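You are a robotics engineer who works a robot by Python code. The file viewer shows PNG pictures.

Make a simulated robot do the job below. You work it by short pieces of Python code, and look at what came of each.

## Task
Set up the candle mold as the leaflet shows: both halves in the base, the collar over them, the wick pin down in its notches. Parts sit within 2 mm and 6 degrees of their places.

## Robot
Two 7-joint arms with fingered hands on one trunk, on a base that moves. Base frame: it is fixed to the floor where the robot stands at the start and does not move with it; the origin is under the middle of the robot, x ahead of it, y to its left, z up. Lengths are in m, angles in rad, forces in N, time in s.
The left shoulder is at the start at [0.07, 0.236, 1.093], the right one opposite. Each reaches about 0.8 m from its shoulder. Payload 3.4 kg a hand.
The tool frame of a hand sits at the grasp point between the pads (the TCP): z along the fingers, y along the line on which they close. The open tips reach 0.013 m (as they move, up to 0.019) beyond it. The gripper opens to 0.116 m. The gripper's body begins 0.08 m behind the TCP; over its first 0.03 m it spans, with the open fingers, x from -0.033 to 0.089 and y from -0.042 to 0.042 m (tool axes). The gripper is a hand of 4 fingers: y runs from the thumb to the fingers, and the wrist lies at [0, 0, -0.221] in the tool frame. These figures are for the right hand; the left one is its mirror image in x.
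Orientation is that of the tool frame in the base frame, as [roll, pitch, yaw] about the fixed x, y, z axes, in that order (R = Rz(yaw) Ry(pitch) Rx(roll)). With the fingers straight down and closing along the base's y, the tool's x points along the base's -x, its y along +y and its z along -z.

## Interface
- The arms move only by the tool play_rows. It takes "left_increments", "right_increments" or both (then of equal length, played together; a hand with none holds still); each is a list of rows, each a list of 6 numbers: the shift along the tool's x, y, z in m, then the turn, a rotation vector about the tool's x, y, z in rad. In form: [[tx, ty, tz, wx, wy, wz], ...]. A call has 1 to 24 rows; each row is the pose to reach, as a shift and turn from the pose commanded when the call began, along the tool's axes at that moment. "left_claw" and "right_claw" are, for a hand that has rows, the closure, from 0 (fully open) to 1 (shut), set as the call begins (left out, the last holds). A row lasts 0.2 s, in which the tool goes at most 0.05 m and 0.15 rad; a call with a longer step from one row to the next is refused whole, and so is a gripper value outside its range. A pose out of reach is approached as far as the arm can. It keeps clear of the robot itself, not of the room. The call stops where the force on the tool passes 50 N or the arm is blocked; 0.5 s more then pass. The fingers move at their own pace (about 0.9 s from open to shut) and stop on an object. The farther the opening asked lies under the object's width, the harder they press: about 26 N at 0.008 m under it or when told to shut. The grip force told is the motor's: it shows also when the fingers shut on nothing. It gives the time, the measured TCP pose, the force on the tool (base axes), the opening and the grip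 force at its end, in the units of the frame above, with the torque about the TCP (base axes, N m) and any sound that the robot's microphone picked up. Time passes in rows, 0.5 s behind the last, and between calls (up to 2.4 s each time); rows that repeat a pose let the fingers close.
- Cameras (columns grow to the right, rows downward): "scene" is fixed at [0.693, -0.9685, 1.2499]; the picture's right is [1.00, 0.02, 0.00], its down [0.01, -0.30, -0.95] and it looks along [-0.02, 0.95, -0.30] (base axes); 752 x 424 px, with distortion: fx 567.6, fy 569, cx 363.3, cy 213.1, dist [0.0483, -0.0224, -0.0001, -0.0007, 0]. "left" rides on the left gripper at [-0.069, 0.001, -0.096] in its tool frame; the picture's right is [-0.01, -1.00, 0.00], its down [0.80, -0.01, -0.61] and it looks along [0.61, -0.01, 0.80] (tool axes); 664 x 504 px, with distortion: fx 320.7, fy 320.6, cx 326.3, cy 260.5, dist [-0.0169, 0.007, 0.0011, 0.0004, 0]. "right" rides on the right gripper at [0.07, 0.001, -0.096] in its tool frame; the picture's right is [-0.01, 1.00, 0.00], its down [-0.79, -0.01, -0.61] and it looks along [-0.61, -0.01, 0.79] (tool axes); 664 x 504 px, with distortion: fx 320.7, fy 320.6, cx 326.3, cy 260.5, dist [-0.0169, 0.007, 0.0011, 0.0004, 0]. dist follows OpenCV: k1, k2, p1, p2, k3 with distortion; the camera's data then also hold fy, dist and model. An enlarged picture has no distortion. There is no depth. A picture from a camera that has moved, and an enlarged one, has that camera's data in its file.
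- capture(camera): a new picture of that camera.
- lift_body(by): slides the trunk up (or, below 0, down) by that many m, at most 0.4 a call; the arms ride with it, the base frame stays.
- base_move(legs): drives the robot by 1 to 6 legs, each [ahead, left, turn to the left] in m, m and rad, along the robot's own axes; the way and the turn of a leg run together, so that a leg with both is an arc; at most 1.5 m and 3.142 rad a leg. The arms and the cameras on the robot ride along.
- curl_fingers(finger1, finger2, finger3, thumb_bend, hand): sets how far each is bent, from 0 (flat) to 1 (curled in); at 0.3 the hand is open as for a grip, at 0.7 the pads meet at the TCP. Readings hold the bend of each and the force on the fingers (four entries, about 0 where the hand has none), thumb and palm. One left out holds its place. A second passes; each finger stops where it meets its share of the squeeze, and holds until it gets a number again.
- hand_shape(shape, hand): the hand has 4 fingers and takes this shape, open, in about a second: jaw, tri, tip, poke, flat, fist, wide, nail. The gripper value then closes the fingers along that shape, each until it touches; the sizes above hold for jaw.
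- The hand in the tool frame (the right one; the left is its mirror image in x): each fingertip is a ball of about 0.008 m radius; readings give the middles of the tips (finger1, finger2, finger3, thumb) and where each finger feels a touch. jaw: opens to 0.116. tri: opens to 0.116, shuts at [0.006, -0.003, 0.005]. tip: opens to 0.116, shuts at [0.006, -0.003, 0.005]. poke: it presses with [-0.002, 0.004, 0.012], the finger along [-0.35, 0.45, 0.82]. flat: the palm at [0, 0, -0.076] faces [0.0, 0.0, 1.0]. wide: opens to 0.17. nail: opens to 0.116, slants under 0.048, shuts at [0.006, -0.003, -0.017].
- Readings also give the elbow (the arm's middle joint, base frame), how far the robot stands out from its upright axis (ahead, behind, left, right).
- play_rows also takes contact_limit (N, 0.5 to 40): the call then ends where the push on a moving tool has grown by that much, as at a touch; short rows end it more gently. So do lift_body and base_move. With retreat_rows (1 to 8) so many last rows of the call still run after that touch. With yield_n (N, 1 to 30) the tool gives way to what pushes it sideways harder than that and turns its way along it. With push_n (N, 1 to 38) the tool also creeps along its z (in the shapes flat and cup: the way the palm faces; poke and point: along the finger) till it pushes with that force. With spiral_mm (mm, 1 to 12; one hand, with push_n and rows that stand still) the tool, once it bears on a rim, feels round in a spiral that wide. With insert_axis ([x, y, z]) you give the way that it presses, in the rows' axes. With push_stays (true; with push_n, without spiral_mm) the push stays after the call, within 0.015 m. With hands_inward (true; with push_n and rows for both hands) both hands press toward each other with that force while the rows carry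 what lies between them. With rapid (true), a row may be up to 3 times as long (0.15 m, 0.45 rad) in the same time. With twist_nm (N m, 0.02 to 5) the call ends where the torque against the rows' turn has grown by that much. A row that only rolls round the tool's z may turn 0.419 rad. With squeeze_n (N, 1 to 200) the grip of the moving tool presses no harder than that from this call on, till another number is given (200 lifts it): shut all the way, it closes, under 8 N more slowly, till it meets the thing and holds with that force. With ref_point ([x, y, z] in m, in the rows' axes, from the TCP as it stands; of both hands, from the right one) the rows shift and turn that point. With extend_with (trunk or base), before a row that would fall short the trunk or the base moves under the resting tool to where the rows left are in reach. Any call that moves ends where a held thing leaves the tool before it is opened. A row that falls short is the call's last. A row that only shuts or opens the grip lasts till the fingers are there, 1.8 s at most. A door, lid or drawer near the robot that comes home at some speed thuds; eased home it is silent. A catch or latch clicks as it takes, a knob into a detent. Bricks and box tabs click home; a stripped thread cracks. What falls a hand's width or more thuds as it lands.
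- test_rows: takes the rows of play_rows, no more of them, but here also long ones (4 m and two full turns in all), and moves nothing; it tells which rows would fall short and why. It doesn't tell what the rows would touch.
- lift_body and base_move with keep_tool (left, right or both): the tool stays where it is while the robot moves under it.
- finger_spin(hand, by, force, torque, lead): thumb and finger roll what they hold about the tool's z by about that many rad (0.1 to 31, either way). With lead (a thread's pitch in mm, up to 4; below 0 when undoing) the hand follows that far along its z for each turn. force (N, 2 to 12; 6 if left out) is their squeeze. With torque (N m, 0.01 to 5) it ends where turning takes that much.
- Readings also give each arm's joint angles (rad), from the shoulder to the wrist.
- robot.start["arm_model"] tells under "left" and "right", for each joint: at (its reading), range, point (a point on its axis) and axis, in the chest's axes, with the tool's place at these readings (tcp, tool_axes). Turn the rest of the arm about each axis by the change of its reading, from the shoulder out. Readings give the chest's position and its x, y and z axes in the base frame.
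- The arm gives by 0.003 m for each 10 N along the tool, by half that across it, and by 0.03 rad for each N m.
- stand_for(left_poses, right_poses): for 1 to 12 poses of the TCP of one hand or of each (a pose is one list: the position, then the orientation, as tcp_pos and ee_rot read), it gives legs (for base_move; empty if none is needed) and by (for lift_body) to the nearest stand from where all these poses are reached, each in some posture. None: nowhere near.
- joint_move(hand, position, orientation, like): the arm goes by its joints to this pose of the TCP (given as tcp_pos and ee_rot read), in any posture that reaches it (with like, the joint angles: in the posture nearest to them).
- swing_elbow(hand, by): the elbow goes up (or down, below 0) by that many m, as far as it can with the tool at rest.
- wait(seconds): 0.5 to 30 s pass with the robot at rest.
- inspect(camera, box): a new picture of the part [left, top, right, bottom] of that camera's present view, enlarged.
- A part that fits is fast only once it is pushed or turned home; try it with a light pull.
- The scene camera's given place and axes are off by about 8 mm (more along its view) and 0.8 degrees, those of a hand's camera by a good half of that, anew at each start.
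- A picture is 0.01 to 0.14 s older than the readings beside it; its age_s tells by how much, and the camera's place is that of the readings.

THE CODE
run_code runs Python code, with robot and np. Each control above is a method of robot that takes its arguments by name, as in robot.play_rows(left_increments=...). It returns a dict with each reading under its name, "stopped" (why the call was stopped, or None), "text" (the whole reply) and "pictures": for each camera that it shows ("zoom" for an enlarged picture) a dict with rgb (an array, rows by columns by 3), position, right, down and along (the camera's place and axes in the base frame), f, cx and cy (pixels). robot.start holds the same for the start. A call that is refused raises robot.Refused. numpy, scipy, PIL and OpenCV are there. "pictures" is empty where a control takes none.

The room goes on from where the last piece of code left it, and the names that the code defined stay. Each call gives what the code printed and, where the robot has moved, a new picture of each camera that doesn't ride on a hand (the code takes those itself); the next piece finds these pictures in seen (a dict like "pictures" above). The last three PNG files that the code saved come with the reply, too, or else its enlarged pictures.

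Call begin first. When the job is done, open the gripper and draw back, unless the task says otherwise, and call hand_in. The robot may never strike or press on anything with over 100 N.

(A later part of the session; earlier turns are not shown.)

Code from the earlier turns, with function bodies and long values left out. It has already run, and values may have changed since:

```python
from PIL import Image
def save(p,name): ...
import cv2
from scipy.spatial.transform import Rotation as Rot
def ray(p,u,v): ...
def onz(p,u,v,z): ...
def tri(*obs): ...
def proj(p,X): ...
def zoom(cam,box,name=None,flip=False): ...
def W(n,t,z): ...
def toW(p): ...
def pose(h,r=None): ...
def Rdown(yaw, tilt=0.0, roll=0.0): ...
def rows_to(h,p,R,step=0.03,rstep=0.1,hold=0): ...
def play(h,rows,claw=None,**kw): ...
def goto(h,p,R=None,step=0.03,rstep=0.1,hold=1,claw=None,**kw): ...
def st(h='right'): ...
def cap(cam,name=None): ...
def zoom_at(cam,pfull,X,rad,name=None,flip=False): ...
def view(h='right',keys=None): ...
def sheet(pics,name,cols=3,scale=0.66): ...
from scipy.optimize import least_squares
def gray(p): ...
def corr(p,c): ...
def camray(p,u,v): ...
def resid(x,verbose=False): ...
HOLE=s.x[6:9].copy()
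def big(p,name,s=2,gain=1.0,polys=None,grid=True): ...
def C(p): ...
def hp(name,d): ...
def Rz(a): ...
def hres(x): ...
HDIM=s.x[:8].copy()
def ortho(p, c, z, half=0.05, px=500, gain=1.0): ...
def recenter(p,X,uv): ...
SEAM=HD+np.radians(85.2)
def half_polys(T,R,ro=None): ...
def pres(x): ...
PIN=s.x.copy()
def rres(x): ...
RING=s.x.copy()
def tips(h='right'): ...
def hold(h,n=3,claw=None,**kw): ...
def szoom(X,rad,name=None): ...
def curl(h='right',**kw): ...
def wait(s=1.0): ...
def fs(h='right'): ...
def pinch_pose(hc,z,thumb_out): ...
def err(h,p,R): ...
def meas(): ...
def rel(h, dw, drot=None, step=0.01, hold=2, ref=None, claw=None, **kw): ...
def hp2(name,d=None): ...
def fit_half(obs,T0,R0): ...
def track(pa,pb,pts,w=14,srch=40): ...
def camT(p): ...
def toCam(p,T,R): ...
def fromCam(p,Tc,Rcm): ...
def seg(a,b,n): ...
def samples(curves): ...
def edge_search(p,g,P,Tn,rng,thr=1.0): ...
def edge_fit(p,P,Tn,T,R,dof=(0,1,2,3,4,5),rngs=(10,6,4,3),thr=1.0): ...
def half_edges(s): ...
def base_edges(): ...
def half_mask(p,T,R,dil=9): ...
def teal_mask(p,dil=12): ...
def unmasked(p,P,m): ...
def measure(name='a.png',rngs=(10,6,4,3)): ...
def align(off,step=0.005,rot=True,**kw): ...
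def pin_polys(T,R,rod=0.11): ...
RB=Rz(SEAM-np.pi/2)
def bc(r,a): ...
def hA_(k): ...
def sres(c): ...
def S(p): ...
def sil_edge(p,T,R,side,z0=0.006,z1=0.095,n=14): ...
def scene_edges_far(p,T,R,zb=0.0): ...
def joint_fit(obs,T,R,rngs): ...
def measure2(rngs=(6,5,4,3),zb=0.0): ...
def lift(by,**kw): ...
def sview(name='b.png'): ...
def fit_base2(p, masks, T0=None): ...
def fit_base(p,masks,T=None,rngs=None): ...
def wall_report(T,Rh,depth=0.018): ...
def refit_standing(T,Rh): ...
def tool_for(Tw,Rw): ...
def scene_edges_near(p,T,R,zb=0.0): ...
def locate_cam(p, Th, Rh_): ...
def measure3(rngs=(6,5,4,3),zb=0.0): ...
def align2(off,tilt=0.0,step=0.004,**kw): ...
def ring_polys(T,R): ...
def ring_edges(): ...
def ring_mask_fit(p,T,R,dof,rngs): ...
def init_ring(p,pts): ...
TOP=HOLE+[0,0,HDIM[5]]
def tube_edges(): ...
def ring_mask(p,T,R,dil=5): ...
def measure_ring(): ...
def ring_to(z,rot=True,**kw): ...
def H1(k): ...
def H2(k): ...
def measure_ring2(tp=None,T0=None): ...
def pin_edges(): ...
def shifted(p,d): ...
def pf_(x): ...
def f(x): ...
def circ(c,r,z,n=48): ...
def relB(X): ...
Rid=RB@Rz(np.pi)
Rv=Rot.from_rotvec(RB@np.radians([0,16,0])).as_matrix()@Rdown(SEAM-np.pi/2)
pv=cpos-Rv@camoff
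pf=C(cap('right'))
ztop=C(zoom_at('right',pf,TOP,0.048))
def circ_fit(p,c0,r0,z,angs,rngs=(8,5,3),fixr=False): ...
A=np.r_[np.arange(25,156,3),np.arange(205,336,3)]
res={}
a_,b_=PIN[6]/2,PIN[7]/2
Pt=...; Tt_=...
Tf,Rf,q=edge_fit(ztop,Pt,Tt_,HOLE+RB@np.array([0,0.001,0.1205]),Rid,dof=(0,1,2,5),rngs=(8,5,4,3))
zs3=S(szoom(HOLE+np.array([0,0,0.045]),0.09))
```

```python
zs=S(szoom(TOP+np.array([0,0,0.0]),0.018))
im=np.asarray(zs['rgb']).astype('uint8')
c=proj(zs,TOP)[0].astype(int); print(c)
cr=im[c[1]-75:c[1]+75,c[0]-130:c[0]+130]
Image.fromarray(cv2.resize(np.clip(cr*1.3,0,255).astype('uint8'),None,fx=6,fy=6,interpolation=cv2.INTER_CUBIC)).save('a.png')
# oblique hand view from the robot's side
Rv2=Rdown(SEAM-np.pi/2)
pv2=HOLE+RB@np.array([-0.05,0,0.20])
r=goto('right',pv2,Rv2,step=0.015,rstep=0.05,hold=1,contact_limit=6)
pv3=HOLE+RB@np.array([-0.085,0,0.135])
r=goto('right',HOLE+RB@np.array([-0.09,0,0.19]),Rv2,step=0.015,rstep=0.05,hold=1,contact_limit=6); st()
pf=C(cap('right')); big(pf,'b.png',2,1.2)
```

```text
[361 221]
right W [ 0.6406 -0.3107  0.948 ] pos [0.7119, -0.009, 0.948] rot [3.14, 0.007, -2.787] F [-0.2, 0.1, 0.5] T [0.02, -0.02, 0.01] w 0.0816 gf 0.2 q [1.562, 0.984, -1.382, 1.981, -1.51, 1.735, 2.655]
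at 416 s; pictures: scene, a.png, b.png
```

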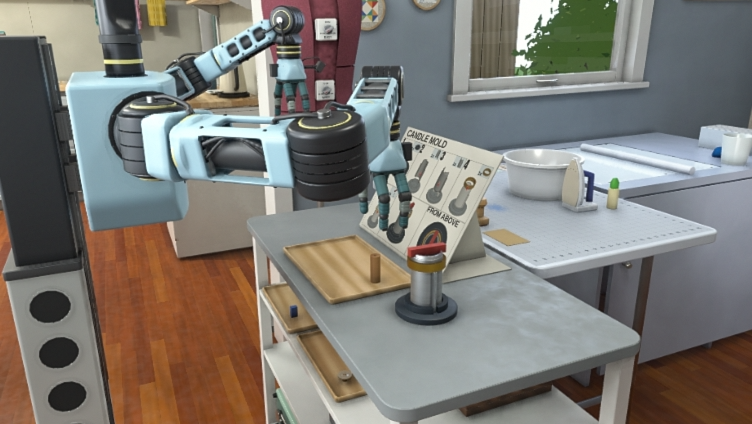

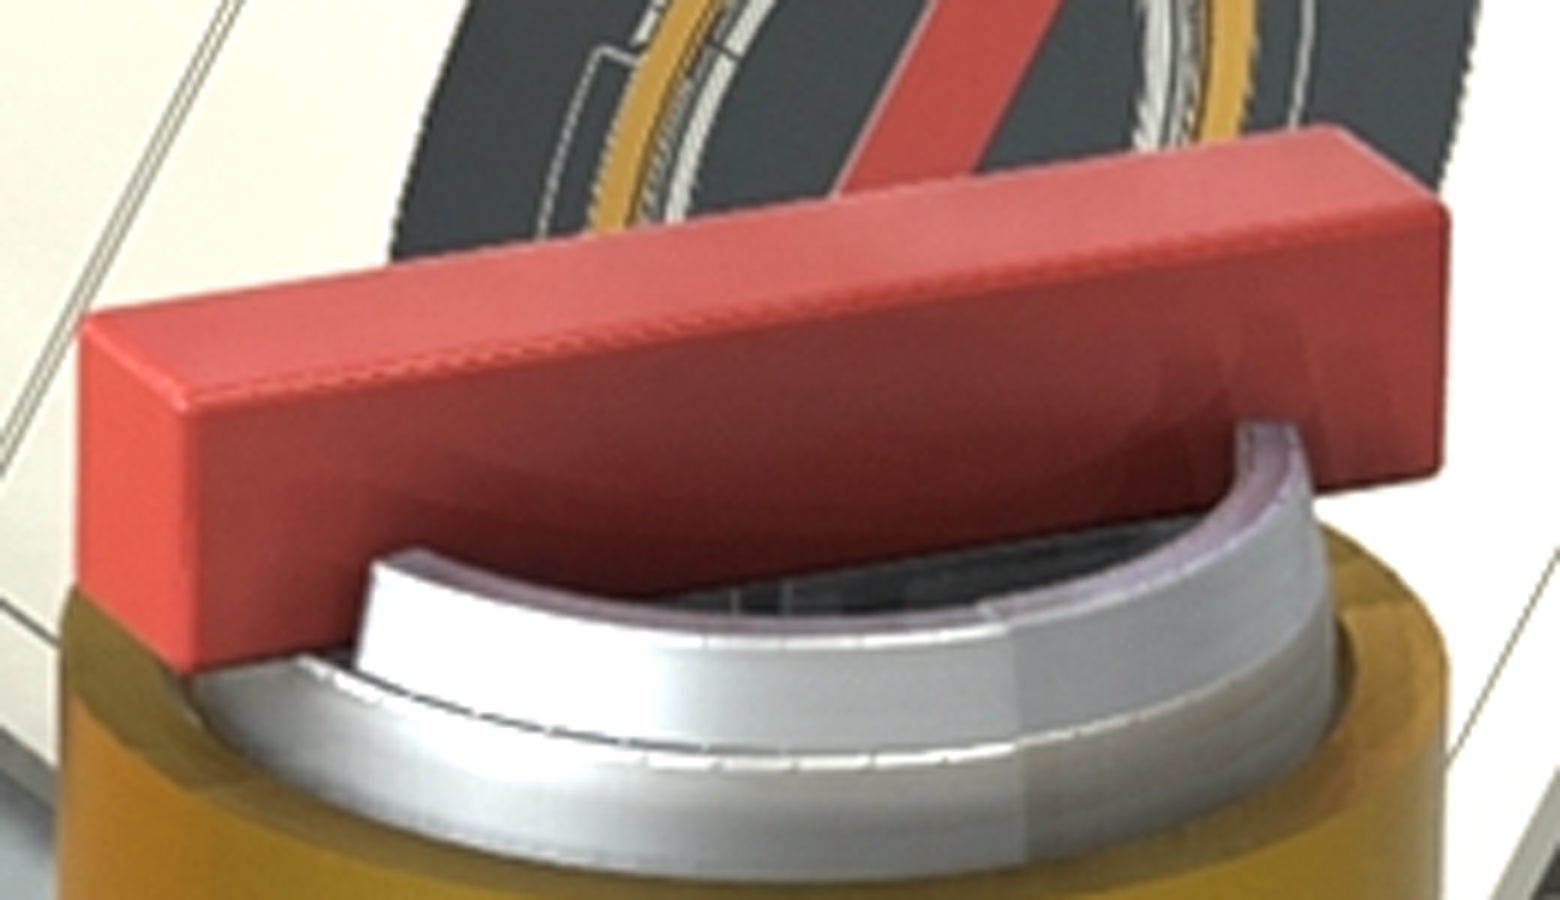

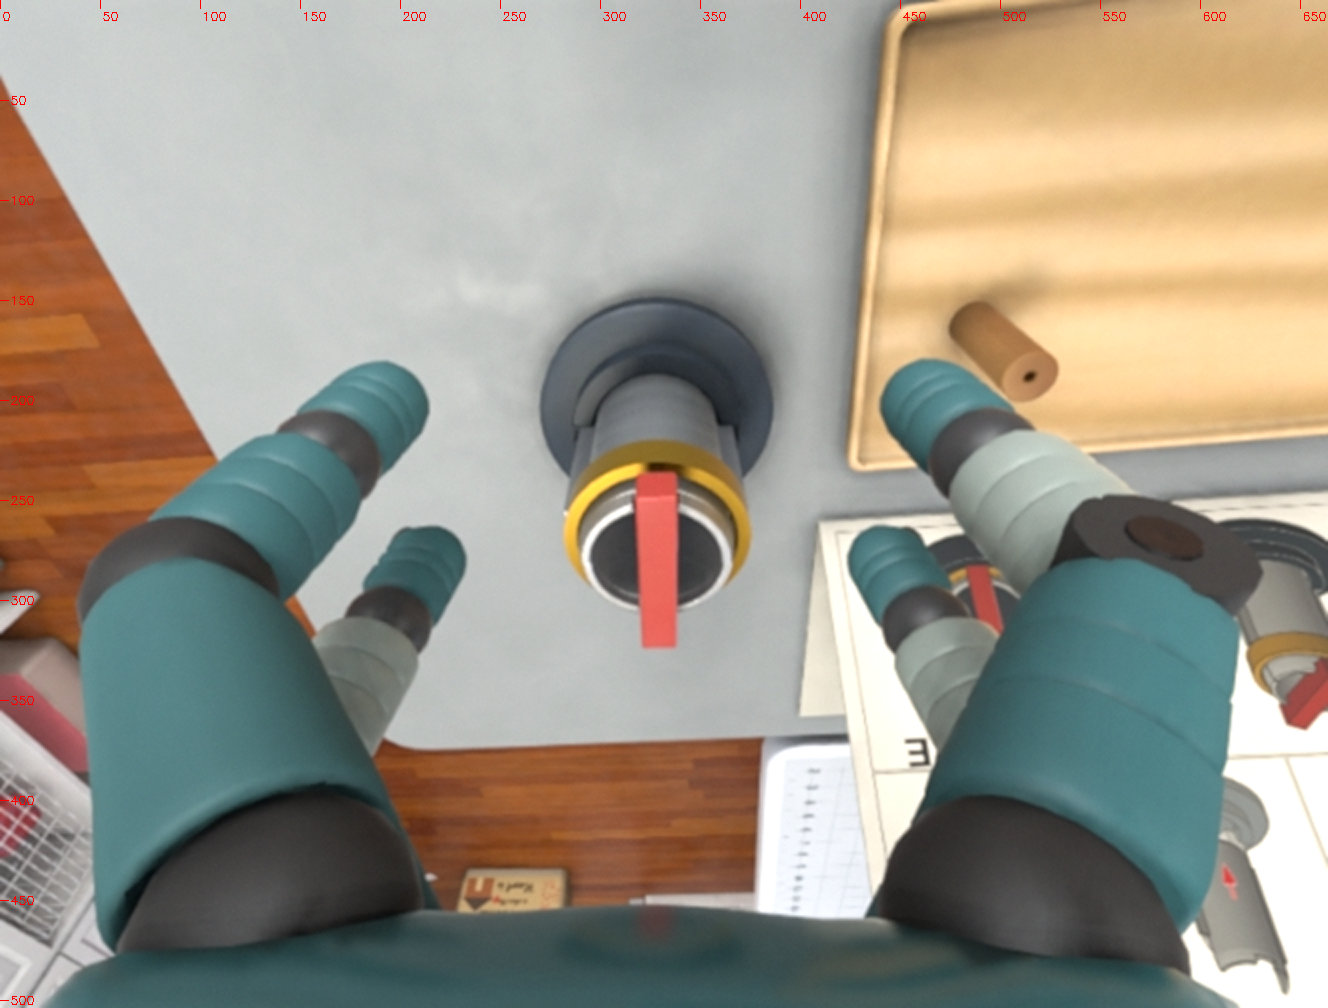

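```python
r=rel('right',RB@np.array([-0.05,0,0.06]),step=0.02,hold=3,claw=0.0); st()
r=wait(4.0); fs()
zs=S(szoom(HOLE+np.array([0,0,0.045]),0.09))
big(zs,'a.png',2,1.3,grid=False)
d=np.abs(np.asarray(zs['rgb']).astype(float)-np.asarray(zs3['rgb']).astype(float)).mean(2)
print('change on mold',d[30:410,225:505].mean(), np.percentile(d[30:410,280:455],99.5))
pf=C(cap('right')); big(pf,'b.png',2,1.1,grid=False)
Image.fromarray(np.vstack([np.asarray(robot.start['pictures']['scene']['rgb']),np.asarray(cap('scene')['rgb'])]).astype('uint8')).save('c.png')
```

```text
right W [ 0.5917 -0.3057  1.0064] pos [0.6655, -0.0252, 1.0064] rot [3.14, 0.007, -2.787] F [-0.1, -0.5, 0.2] T [-0.01, -0.02, 0.02] w 0.1158 gf 0.0 q [1.682, 1.035, -1.307, 2.122, -1.335, 1.841, 2.78]
tips [[0.0191, 0.0659, 0.0032], [-0.0185, 0.0657, 0.0048], [-0.0188, -0.0659, 0.005], [0.0179, -0.0667, 0.0047]] bend [0.3, 0.3, 0.3, 0.3] ff [0.0, 0.0, 0.0, 0.1, 0.0, 0.0] w 0.1158 gf 0.1 meanF [0.0, -0.04, -0.04]
change on mold 3.4957299498746877 25.666666666666668
at 421 s; pictures: scene, a.png, b.png, c.png
```

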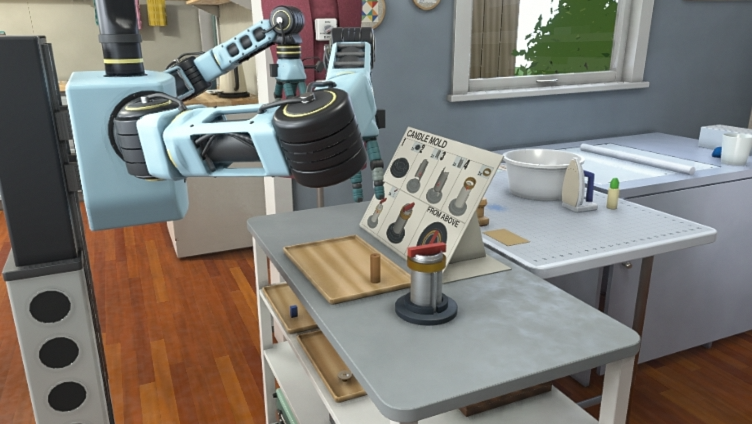

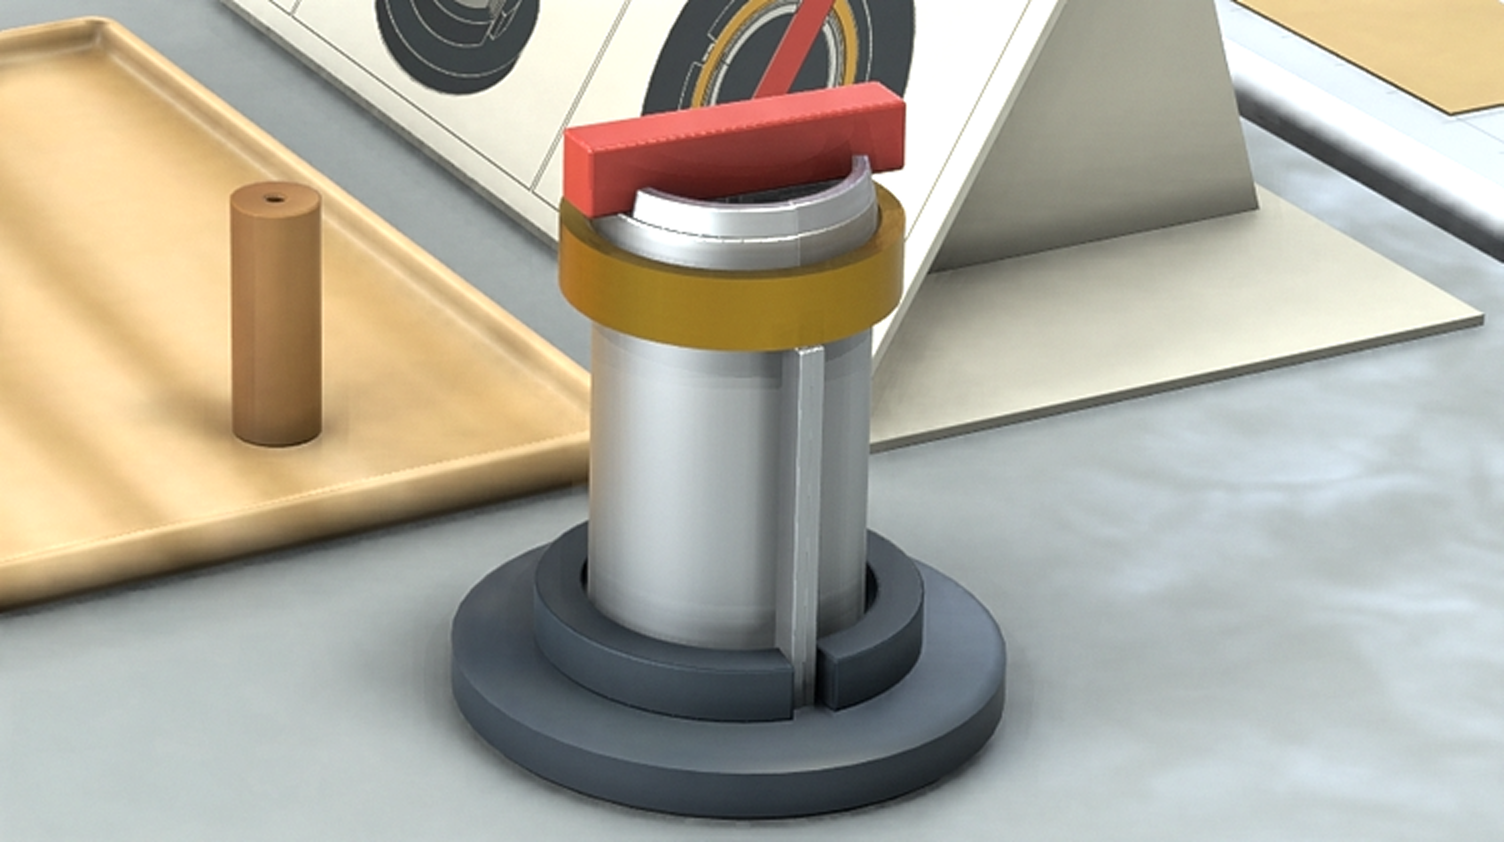

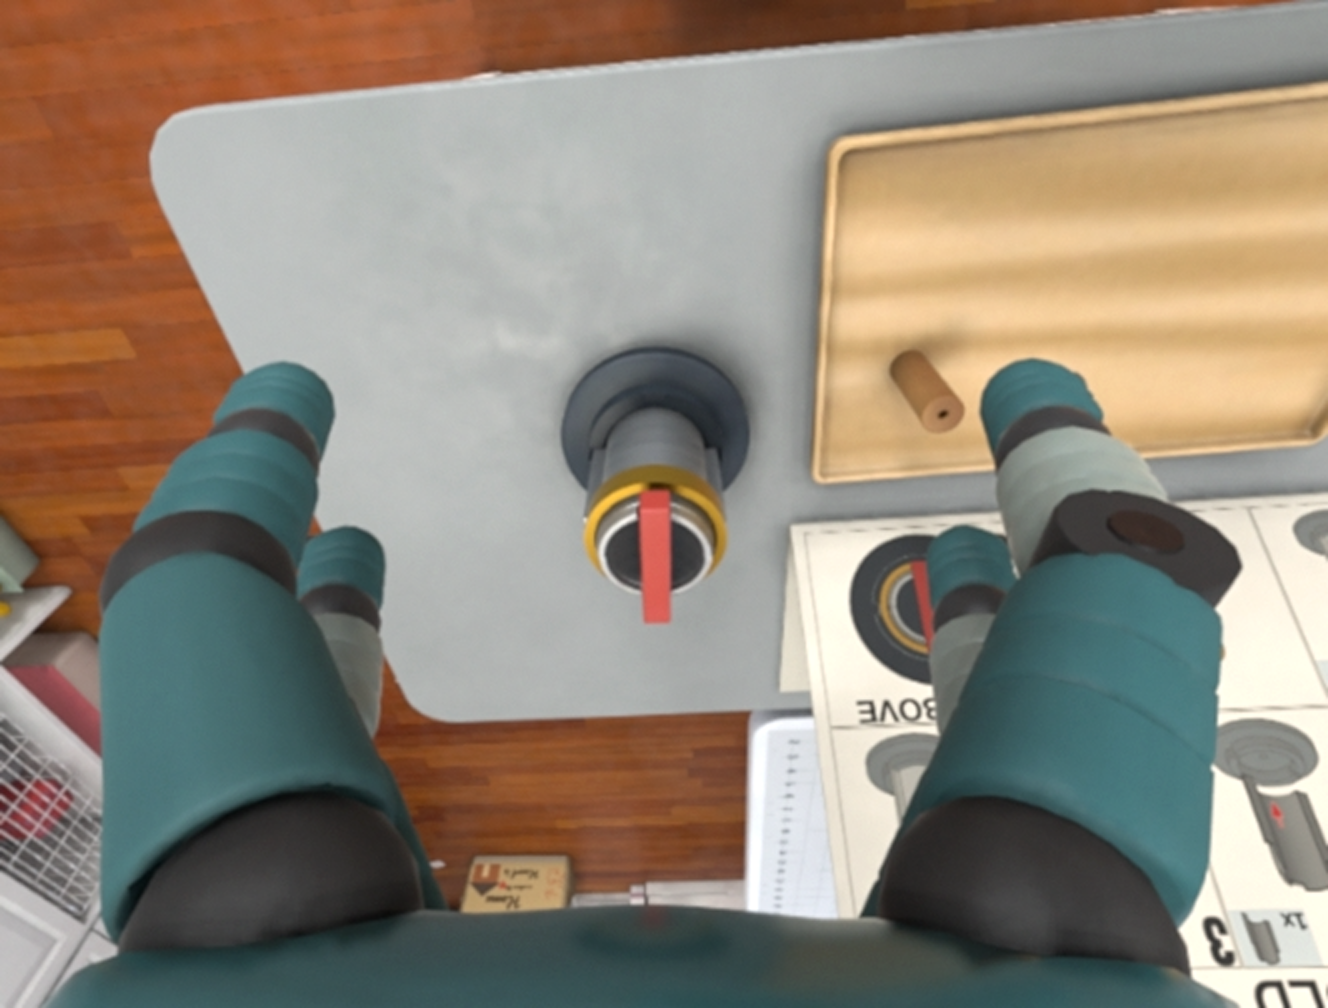

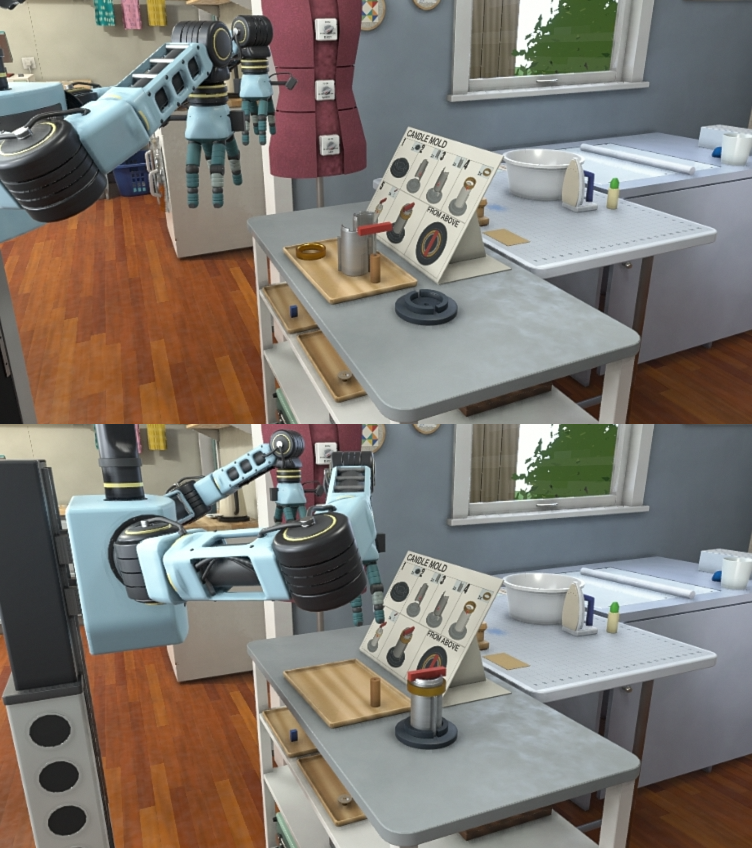

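Request:
hand_in()

```text
Handed in.
```

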